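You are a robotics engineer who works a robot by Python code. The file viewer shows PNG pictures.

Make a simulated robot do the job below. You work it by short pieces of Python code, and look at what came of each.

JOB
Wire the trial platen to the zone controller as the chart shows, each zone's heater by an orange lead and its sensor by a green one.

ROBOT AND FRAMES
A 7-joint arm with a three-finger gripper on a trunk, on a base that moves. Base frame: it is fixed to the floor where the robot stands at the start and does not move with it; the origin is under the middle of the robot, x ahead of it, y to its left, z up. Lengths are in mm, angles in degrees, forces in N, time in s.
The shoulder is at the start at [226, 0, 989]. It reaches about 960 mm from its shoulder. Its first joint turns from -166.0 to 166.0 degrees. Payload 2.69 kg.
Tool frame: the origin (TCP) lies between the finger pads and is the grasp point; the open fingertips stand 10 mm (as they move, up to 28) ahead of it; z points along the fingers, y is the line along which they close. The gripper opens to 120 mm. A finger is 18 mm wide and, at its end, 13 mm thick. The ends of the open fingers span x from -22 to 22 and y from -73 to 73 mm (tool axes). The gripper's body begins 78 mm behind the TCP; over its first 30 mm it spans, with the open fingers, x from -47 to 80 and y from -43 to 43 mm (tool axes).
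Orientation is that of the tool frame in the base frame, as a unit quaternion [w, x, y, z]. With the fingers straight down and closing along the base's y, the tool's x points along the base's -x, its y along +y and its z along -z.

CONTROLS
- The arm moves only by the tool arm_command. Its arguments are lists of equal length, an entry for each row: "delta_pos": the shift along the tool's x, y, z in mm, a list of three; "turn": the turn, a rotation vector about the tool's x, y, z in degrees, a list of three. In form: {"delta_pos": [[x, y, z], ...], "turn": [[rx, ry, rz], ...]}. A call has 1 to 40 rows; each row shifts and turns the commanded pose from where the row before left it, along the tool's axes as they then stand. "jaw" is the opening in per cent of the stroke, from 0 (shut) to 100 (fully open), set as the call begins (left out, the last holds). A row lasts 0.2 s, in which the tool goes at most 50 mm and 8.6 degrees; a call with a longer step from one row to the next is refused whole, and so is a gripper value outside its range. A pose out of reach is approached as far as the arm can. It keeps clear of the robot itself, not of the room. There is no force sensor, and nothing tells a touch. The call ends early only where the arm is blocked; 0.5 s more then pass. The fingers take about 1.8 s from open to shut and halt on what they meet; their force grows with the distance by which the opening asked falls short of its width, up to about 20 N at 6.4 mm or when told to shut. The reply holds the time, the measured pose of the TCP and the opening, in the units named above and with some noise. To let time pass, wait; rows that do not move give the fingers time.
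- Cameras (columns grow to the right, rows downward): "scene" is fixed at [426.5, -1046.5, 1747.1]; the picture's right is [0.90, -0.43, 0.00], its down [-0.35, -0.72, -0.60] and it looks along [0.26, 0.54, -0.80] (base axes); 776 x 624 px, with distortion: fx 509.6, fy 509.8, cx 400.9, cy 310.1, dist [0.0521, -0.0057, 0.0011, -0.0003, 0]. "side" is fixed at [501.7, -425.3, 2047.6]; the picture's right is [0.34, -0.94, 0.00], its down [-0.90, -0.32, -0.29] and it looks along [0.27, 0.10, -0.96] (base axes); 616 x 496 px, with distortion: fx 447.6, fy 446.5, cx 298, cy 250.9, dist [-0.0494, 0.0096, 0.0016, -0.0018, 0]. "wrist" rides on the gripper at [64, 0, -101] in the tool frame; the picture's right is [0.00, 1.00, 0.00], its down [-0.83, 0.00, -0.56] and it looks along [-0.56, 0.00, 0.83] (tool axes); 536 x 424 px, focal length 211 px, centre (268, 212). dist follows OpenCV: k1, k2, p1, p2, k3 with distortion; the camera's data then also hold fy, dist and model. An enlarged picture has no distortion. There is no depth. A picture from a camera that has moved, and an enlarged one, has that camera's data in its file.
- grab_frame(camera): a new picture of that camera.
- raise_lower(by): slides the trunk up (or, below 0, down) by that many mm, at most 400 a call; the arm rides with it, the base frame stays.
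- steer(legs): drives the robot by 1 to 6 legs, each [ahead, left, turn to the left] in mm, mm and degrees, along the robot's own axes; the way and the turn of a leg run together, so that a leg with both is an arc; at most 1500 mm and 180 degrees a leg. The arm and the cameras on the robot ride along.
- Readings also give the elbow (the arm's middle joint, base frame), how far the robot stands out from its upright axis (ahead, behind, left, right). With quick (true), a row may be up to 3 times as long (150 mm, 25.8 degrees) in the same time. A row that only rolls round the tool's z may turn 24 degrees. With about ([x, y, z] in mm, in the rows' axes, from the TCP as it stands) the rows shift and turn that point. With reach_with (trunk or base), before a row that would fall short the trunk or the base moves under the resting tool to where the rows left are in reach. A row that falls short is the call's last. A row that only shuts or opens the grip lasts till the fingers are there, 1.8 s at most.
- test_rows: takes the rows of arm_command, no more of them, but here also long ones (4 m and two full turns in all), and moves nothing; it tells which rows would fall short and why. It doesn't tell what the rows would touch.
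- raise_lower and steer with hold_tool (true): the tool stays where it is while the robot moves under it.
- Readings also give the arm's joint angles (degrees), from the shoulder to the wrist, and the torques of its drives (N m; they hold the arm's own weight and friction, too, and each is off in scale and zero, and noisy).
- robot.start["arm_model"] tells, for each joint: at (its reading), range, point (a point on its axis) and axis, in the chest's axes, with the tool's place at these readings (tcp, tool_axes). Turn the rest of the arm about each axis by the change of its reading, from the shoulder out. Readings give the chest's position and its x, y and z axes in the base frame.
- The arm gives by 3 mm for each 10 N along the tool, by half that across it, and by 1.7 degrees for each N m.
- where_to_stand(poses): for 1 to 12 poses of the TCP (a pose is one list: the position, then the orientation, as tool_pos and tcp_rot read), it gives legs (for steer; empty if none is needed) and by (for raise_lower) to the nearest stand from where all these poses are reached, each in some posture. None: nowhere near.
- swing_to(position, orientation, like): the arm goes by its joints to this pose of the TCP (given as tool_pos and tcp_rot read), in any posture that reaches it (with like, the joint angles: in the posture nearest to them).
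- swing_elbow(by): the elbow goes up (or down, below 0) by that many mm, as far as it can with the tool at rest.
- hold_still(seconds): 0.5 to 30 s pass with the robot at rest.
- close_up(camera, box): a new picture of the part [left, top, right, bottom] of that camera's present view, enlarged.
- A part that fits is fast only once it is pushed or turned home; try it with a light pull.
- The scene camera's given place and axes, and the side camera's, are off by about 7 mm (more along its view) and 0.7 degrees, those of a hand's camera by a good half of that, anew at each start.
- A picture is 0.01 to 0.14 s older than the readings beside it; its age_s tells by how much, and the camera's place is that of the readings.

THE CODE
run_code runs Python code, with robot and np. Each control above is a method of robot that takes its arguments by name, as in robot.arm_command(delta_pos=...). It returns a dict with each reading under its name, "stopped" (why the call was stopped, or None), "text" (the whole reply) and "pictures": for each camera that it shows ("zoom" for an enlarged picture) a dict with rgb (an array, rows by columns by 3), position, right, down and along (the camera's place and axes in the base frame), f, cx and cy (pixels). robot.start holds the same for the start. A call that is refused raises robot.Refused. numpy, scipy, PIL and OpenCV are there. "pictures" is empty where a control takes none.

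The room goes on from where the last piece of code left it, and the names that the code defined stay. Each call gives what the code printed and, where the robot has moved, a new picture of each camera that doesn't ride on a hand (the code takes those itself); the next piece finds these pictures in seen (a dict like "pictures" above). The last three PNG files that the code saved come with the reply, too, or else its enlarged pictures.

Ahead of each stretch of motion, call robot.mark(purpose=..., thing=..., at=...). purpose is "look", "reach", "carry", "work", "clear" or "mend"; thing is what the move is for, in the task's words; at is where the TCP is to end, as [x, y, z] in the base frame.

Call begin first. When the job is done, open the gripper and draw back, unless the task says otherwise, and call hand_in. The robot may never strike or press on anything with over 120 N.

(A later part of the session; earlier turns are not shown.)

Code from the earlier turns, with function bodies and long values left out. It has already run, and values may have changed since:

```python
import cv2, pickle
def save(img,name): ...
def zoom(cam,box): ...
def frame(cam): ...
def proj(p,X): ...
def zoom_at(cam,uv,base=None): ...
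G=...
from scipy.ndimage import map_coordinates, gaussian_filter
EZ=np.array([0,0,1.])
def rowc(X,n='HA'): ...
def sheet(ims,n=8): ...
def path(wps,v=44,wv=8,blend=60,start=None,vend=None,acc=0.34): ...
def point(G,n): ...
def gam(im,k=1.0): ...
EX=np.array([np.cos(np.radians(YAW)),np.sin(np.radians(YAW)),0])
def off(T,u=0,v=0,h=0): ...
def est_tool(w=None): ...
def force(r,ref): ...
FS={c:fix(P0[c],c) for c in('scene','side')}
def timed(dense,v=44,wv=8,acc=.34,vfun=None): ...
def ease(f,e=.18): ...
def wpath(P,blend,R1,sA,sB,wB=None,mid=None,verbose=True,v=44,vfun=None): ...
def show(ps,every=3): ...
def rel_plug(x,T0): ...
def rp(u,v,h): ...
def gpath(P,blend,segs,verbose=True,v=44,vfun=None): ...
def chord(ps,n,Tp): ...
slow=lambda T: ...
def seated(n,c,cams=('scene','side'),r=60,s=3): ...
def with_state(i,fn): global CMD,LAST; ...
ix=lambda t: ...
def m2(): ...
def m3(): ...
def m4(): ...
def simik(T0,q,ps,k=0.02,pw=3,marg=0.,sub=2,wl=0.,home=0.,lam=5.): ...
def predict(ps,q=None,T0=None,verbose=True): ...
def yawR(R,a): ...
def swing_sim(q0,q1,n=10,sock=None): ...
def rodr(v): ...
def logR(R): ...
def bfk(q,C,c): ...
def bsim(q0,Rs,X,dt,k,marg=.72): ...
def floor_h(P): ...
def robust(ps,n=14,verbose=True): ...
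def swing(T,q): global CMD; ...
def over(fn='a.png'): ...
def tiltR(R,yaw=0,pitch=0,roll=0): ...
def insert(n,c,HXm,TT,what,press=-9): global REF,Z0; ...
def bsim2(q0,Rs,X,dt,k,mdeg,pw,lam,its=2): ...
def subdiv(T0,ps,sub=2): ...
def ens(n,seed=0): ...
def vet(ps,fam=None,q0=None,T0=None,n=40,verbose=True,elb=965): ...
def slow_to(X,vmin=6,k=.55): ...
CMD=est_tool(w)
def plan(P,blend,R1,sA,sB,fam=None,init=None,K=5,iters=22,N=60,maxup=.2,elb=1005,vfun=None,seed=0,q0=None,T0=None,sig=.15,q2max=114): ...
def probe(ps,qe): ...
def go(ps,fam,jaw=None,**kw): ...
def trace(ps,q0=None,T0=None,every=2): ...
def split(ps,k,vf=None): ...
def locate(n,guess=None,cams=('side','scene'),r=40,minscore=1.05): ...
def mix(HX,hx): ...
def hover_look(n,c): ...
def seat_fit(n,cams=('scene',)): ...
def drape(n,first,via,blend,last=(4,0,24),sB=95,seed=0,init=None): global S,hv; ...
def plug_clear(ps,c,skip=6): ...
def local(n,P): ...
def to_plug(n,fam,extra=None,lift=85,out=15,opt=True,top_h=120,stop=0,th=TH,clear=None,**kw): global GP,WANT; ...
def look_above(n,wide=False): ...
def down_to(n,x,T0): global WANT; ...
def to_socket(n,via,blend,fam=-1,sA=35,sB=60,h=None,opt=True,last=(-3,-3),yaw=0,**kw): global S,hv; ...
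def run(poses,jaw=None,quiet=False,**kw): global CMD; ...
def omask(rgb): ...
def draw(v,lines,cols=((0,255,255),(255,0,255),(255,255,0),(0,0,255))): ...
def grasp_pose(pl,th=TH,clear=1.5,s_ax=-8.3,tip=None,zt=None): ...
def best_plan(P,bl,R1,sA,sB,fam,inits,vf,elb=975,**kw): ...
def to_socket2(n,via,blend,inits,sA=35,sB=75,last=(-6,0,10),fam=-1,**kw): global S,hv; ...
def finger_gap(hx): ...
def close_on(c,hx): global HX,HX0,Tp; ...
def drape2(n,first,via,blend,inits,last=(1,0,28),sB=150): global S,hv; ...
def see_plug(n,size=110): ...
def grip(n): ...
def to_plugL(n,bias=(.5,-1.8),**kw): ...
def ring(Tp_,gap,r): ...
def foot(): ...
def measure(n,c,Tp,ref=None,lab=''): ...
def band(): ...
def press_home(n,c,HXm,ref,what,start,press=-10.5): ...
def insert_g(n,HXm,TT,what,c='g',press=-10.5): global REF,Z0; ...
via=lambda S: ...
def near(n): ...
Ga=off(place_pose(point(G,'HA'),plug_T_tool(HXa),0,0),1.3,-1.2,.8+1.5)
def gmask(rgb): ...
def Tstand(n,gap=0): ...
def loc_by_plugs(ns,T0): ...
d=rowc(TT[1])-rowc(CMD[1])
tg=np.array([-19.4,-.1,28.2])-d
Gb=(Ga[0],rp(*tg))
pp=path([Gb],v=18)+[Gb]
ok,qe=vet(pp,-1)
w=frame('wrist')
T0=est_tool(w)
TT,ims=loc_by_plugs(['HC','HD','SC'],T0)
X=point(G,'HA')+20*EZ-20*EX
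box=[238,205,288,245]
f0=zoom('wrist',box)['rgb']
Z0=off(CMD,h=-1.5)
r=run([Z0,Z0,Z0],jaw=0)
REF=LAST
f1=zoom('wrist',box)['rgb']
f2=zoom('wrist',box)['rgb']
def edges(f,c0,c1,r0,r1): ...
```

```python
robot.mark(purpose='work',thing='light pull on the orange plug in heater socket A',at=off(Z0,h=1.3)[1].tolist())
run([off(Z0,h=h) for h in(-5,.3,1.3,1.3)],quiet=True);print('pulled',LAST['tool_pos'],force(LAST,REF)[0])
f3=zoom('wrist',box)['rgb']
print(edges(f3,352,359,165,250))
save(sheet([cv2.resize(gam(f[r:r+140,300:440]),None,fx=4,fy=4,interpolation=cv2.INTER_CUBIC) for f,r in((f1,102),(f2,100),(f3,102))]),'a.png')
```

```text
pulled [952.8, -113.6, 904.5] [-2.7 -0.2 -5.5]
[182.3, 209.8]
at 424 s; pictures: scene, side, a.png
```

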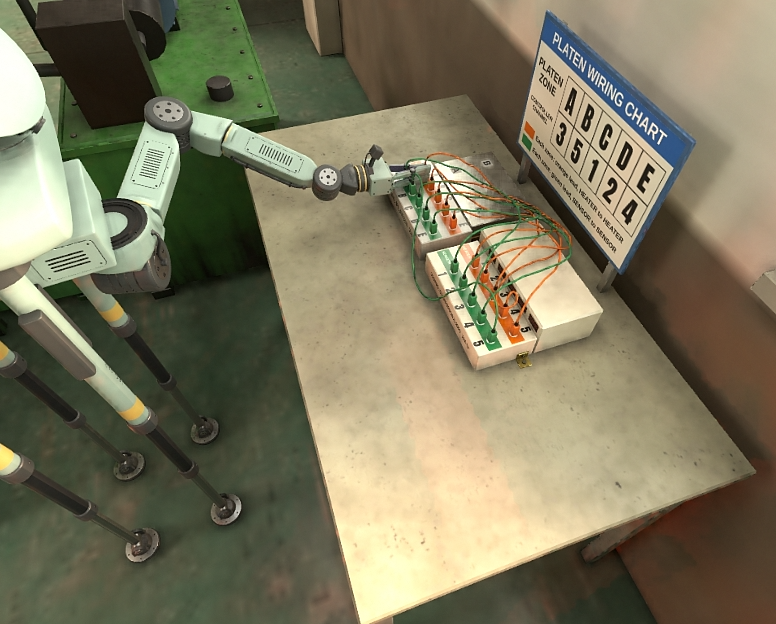

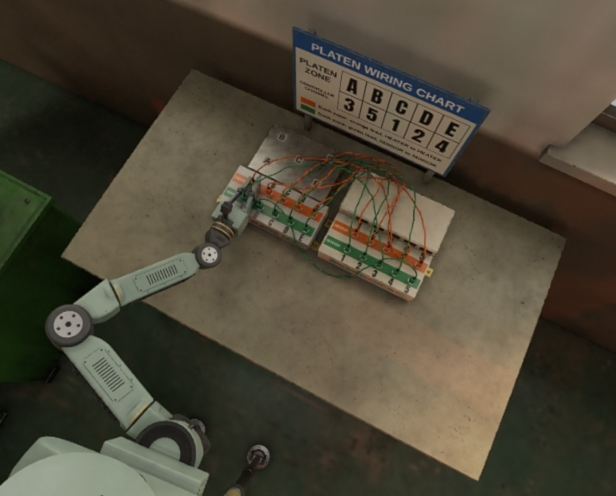

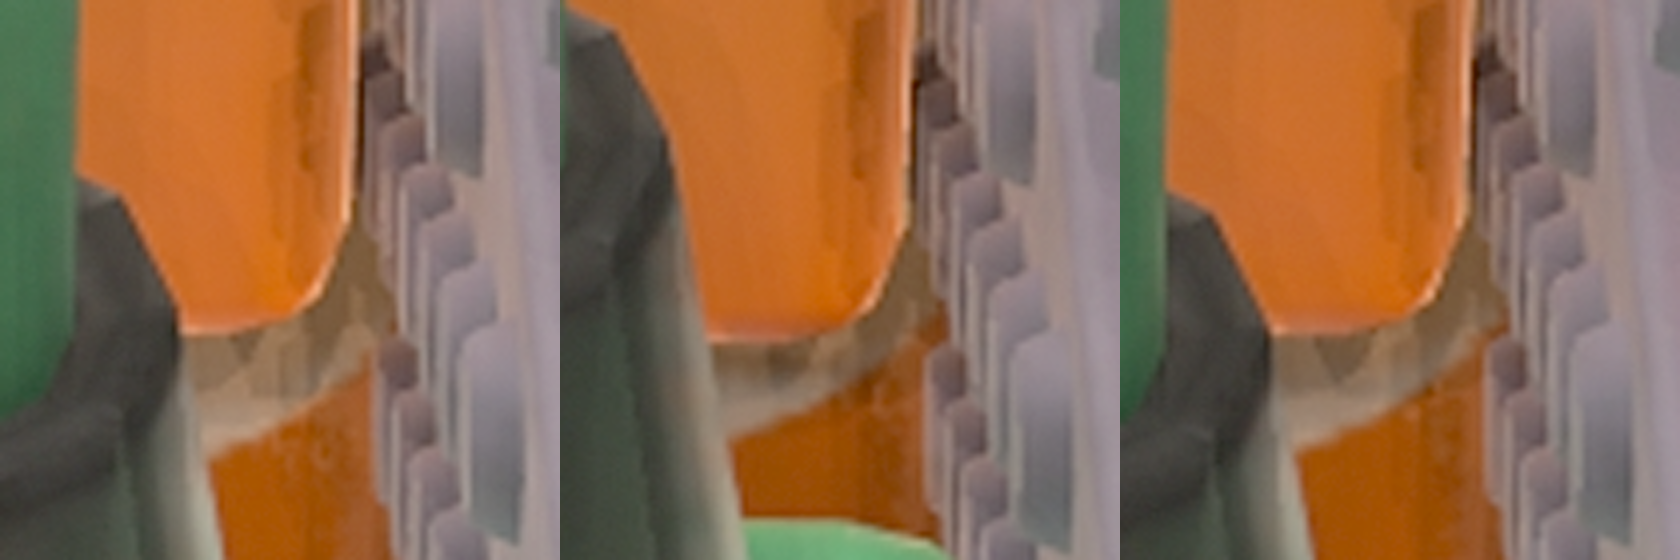

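```python
run([off(Z0,h=-2.5)],quiet=True)
f4=zoom('wrist',box)['rgb'];print(edges(f4,352,359,165,250))
B1=off(Z0,-92,0,7);E=(Z0[0],rp(-175,0,150))
robot.mark(purpose='clear',thing='orange plug in heater socket A',at=E[1].tolist())
p1=[CMD]+path([off(Z0,-15,0,1),B1],v=24,blend=5);ok,qe=vet(p1,-1);assert ok
run(p1,jaw=23)
p2=path([off(B1,-30,0,35),E],v=40,blend=25);ok,qe=vet(p2,-1);print(probe(p2,qe));assert ok
run(p2+[E],jaw=70)
ims=[]
for n in ['HA','HB','HC','HD','HE','H1','H2','H3','H4','H5','SA','SB','SC','SD','SE','S1','S2','S3','S4','S5']:
    ims+=seat_fit(n)
a=zoom('side',[200,110,470,330]);b=zoom('scene',[370,130,620,380])
save(sheet([cv2.resize(gam(a['rgb']),None,fx=1.5,fy=1.5),cv2.resize(b['rgb'],None,fx=1.2,fy=1.2)]),'a.png')
```

```text
[182.5, 193.7, 209.8]
8 rows; elbow min 1026, end 1026..1064; fam -1.00; err 0.1/0.2; step 4/4; margin 20 j4; hand clr -52 wrist 90; end [-83, 102, 105, 127, 18, -37, 64] OK
t 426.5 pos [862.5, -102.9, 911.8] w 23.2 q [-82, 103, 106, 126, 19, -37, 62] elbow [357, 132, 1058] chest z 988.5 stop None
   meas-cmd [-0.5 -0.5 -3.4] rot(tool) [-0.12, -0.13, 0.14]
6 rows; elbow min 1061, end 1112..1157; fam -1.00; err 0.5/0.6; step 4/5; margin 6 j2; hand clr 44 wrist 103; end [-99, 116, 89, 136, 2, -30, 63] OK
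every row is in reach
t 428.3 pos [797.1, -90.1, 1025.8] w 69.6 q [-99, 112, 88, 136, -2, -29, 70] elbow [261, 122, 1127] chest z 988.7 stop None
   meas-cmd [-1.5  1.6 -2. ] rot(tool) [-0.19, -0.2, 0.06]
HA gap 0.5 yaw 0.1 0.27 83
HB gap 0.31 yaw -0.1 0.22 79
HC gap 0.15 yaw -0.2 0.08 80
HD gap 0.22 yaw -0.6 0.2 79
HE gap 0.21 yaw -1.2 0.11 87
H1 gap 0.01 yaw -0.0 0.12 81
H2 gap 0.23 yaw 0.2 0.24 77
H3 gap 0.05 yaw -0.3 0.36 76
H4 gap 0.19 yaw 0.9 0.26 89
H5 gap 0.06 yaw 0.9 0.23 90
SA gap 0.21 yaw -0.7 0.19 83
SB gap -0.03 yaw -1.5 0.1 85
SC gap -0.01 yaw -0.1 0.12 78
SD gap 0.12 yaw -1.5 0.09 85
SE gap 0.08 yaw -0.9 0.17 87
S1 gap 0.36 yaw -0.5 0.18 88
S2 gap 0.33 yaw -0.8 0.28 83
S3 gap 0.11 yaw -0.4 0.2 92
S4 gap -0.19 yaw 0.1 0.25 92
S5 gap -0.02 yaw 1.0 0.29 93
at 428 s; pictures: scene, side, a.png
```

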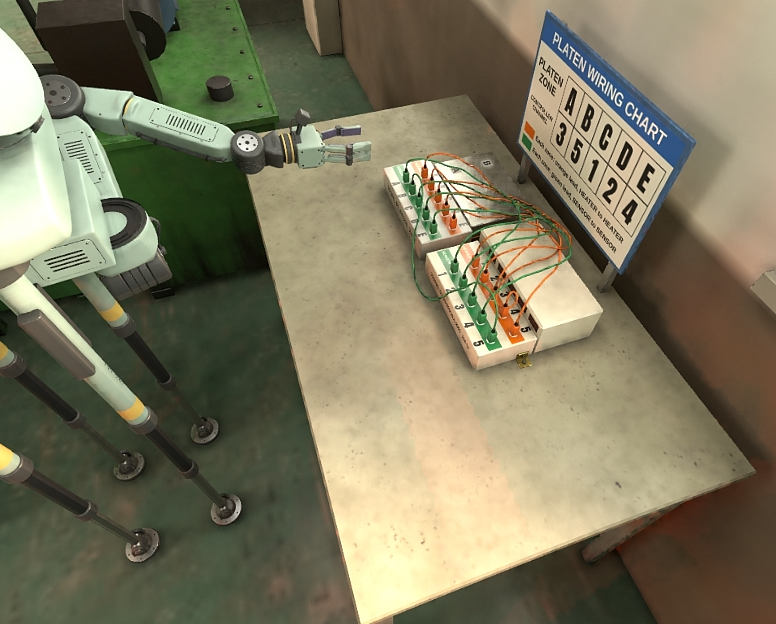

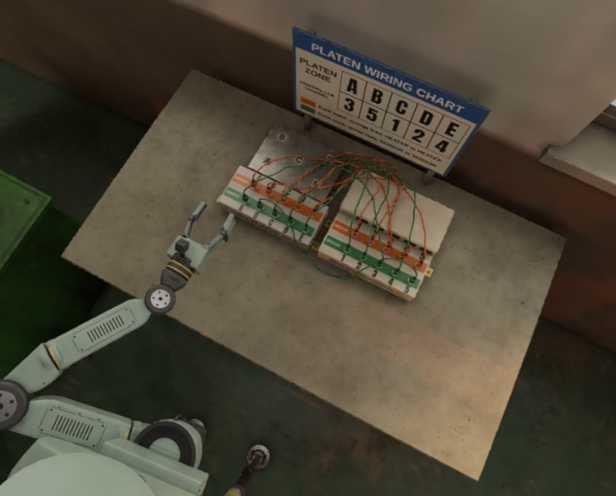

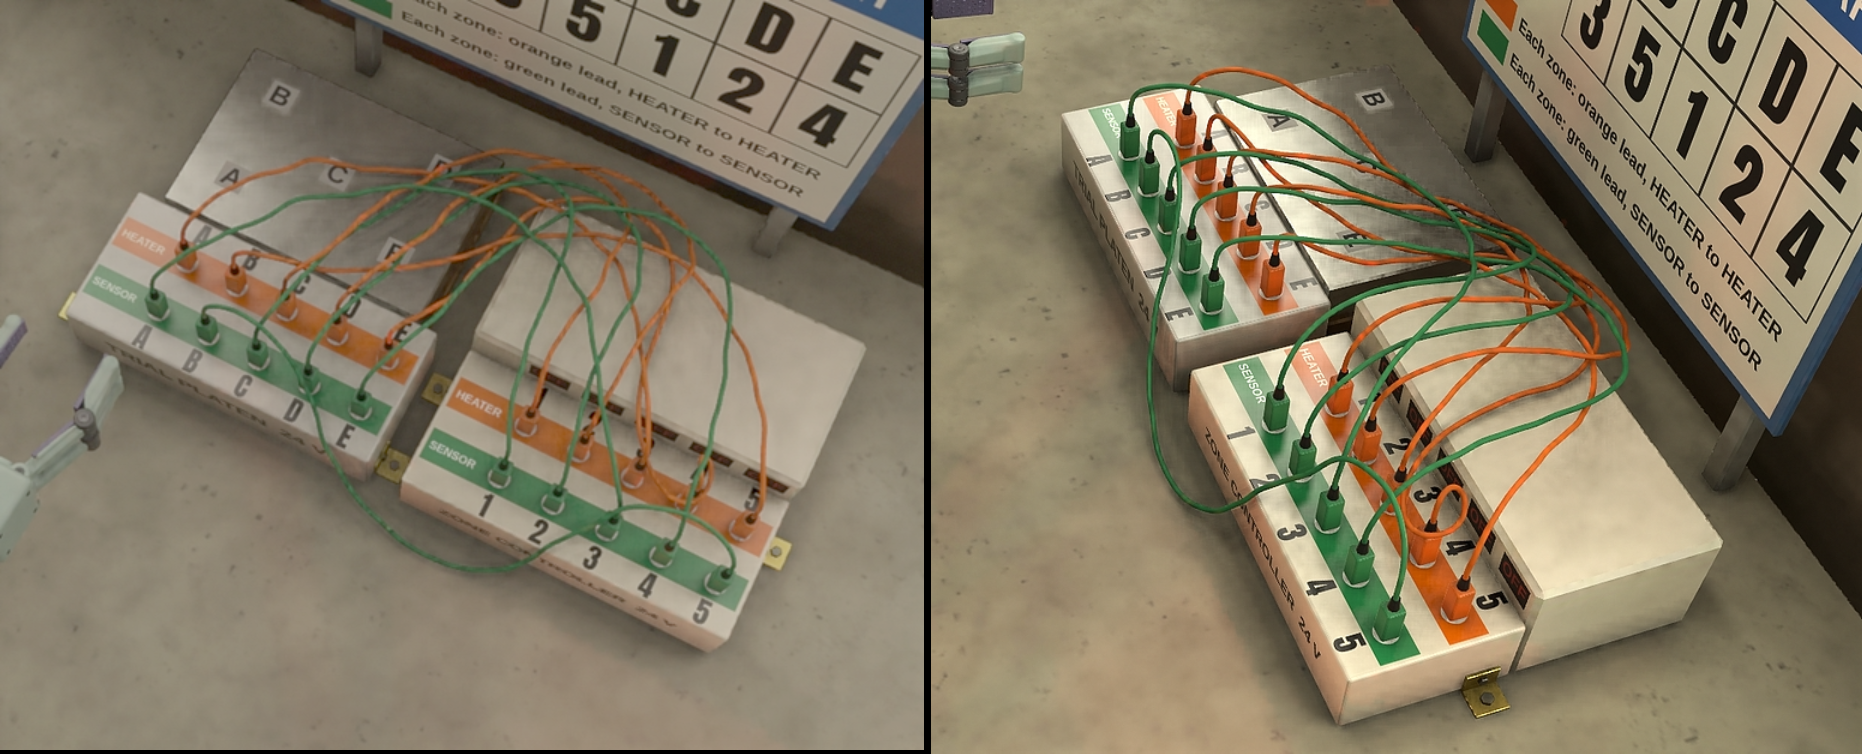

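Request:
hand_in()

```text
Handed in.
```

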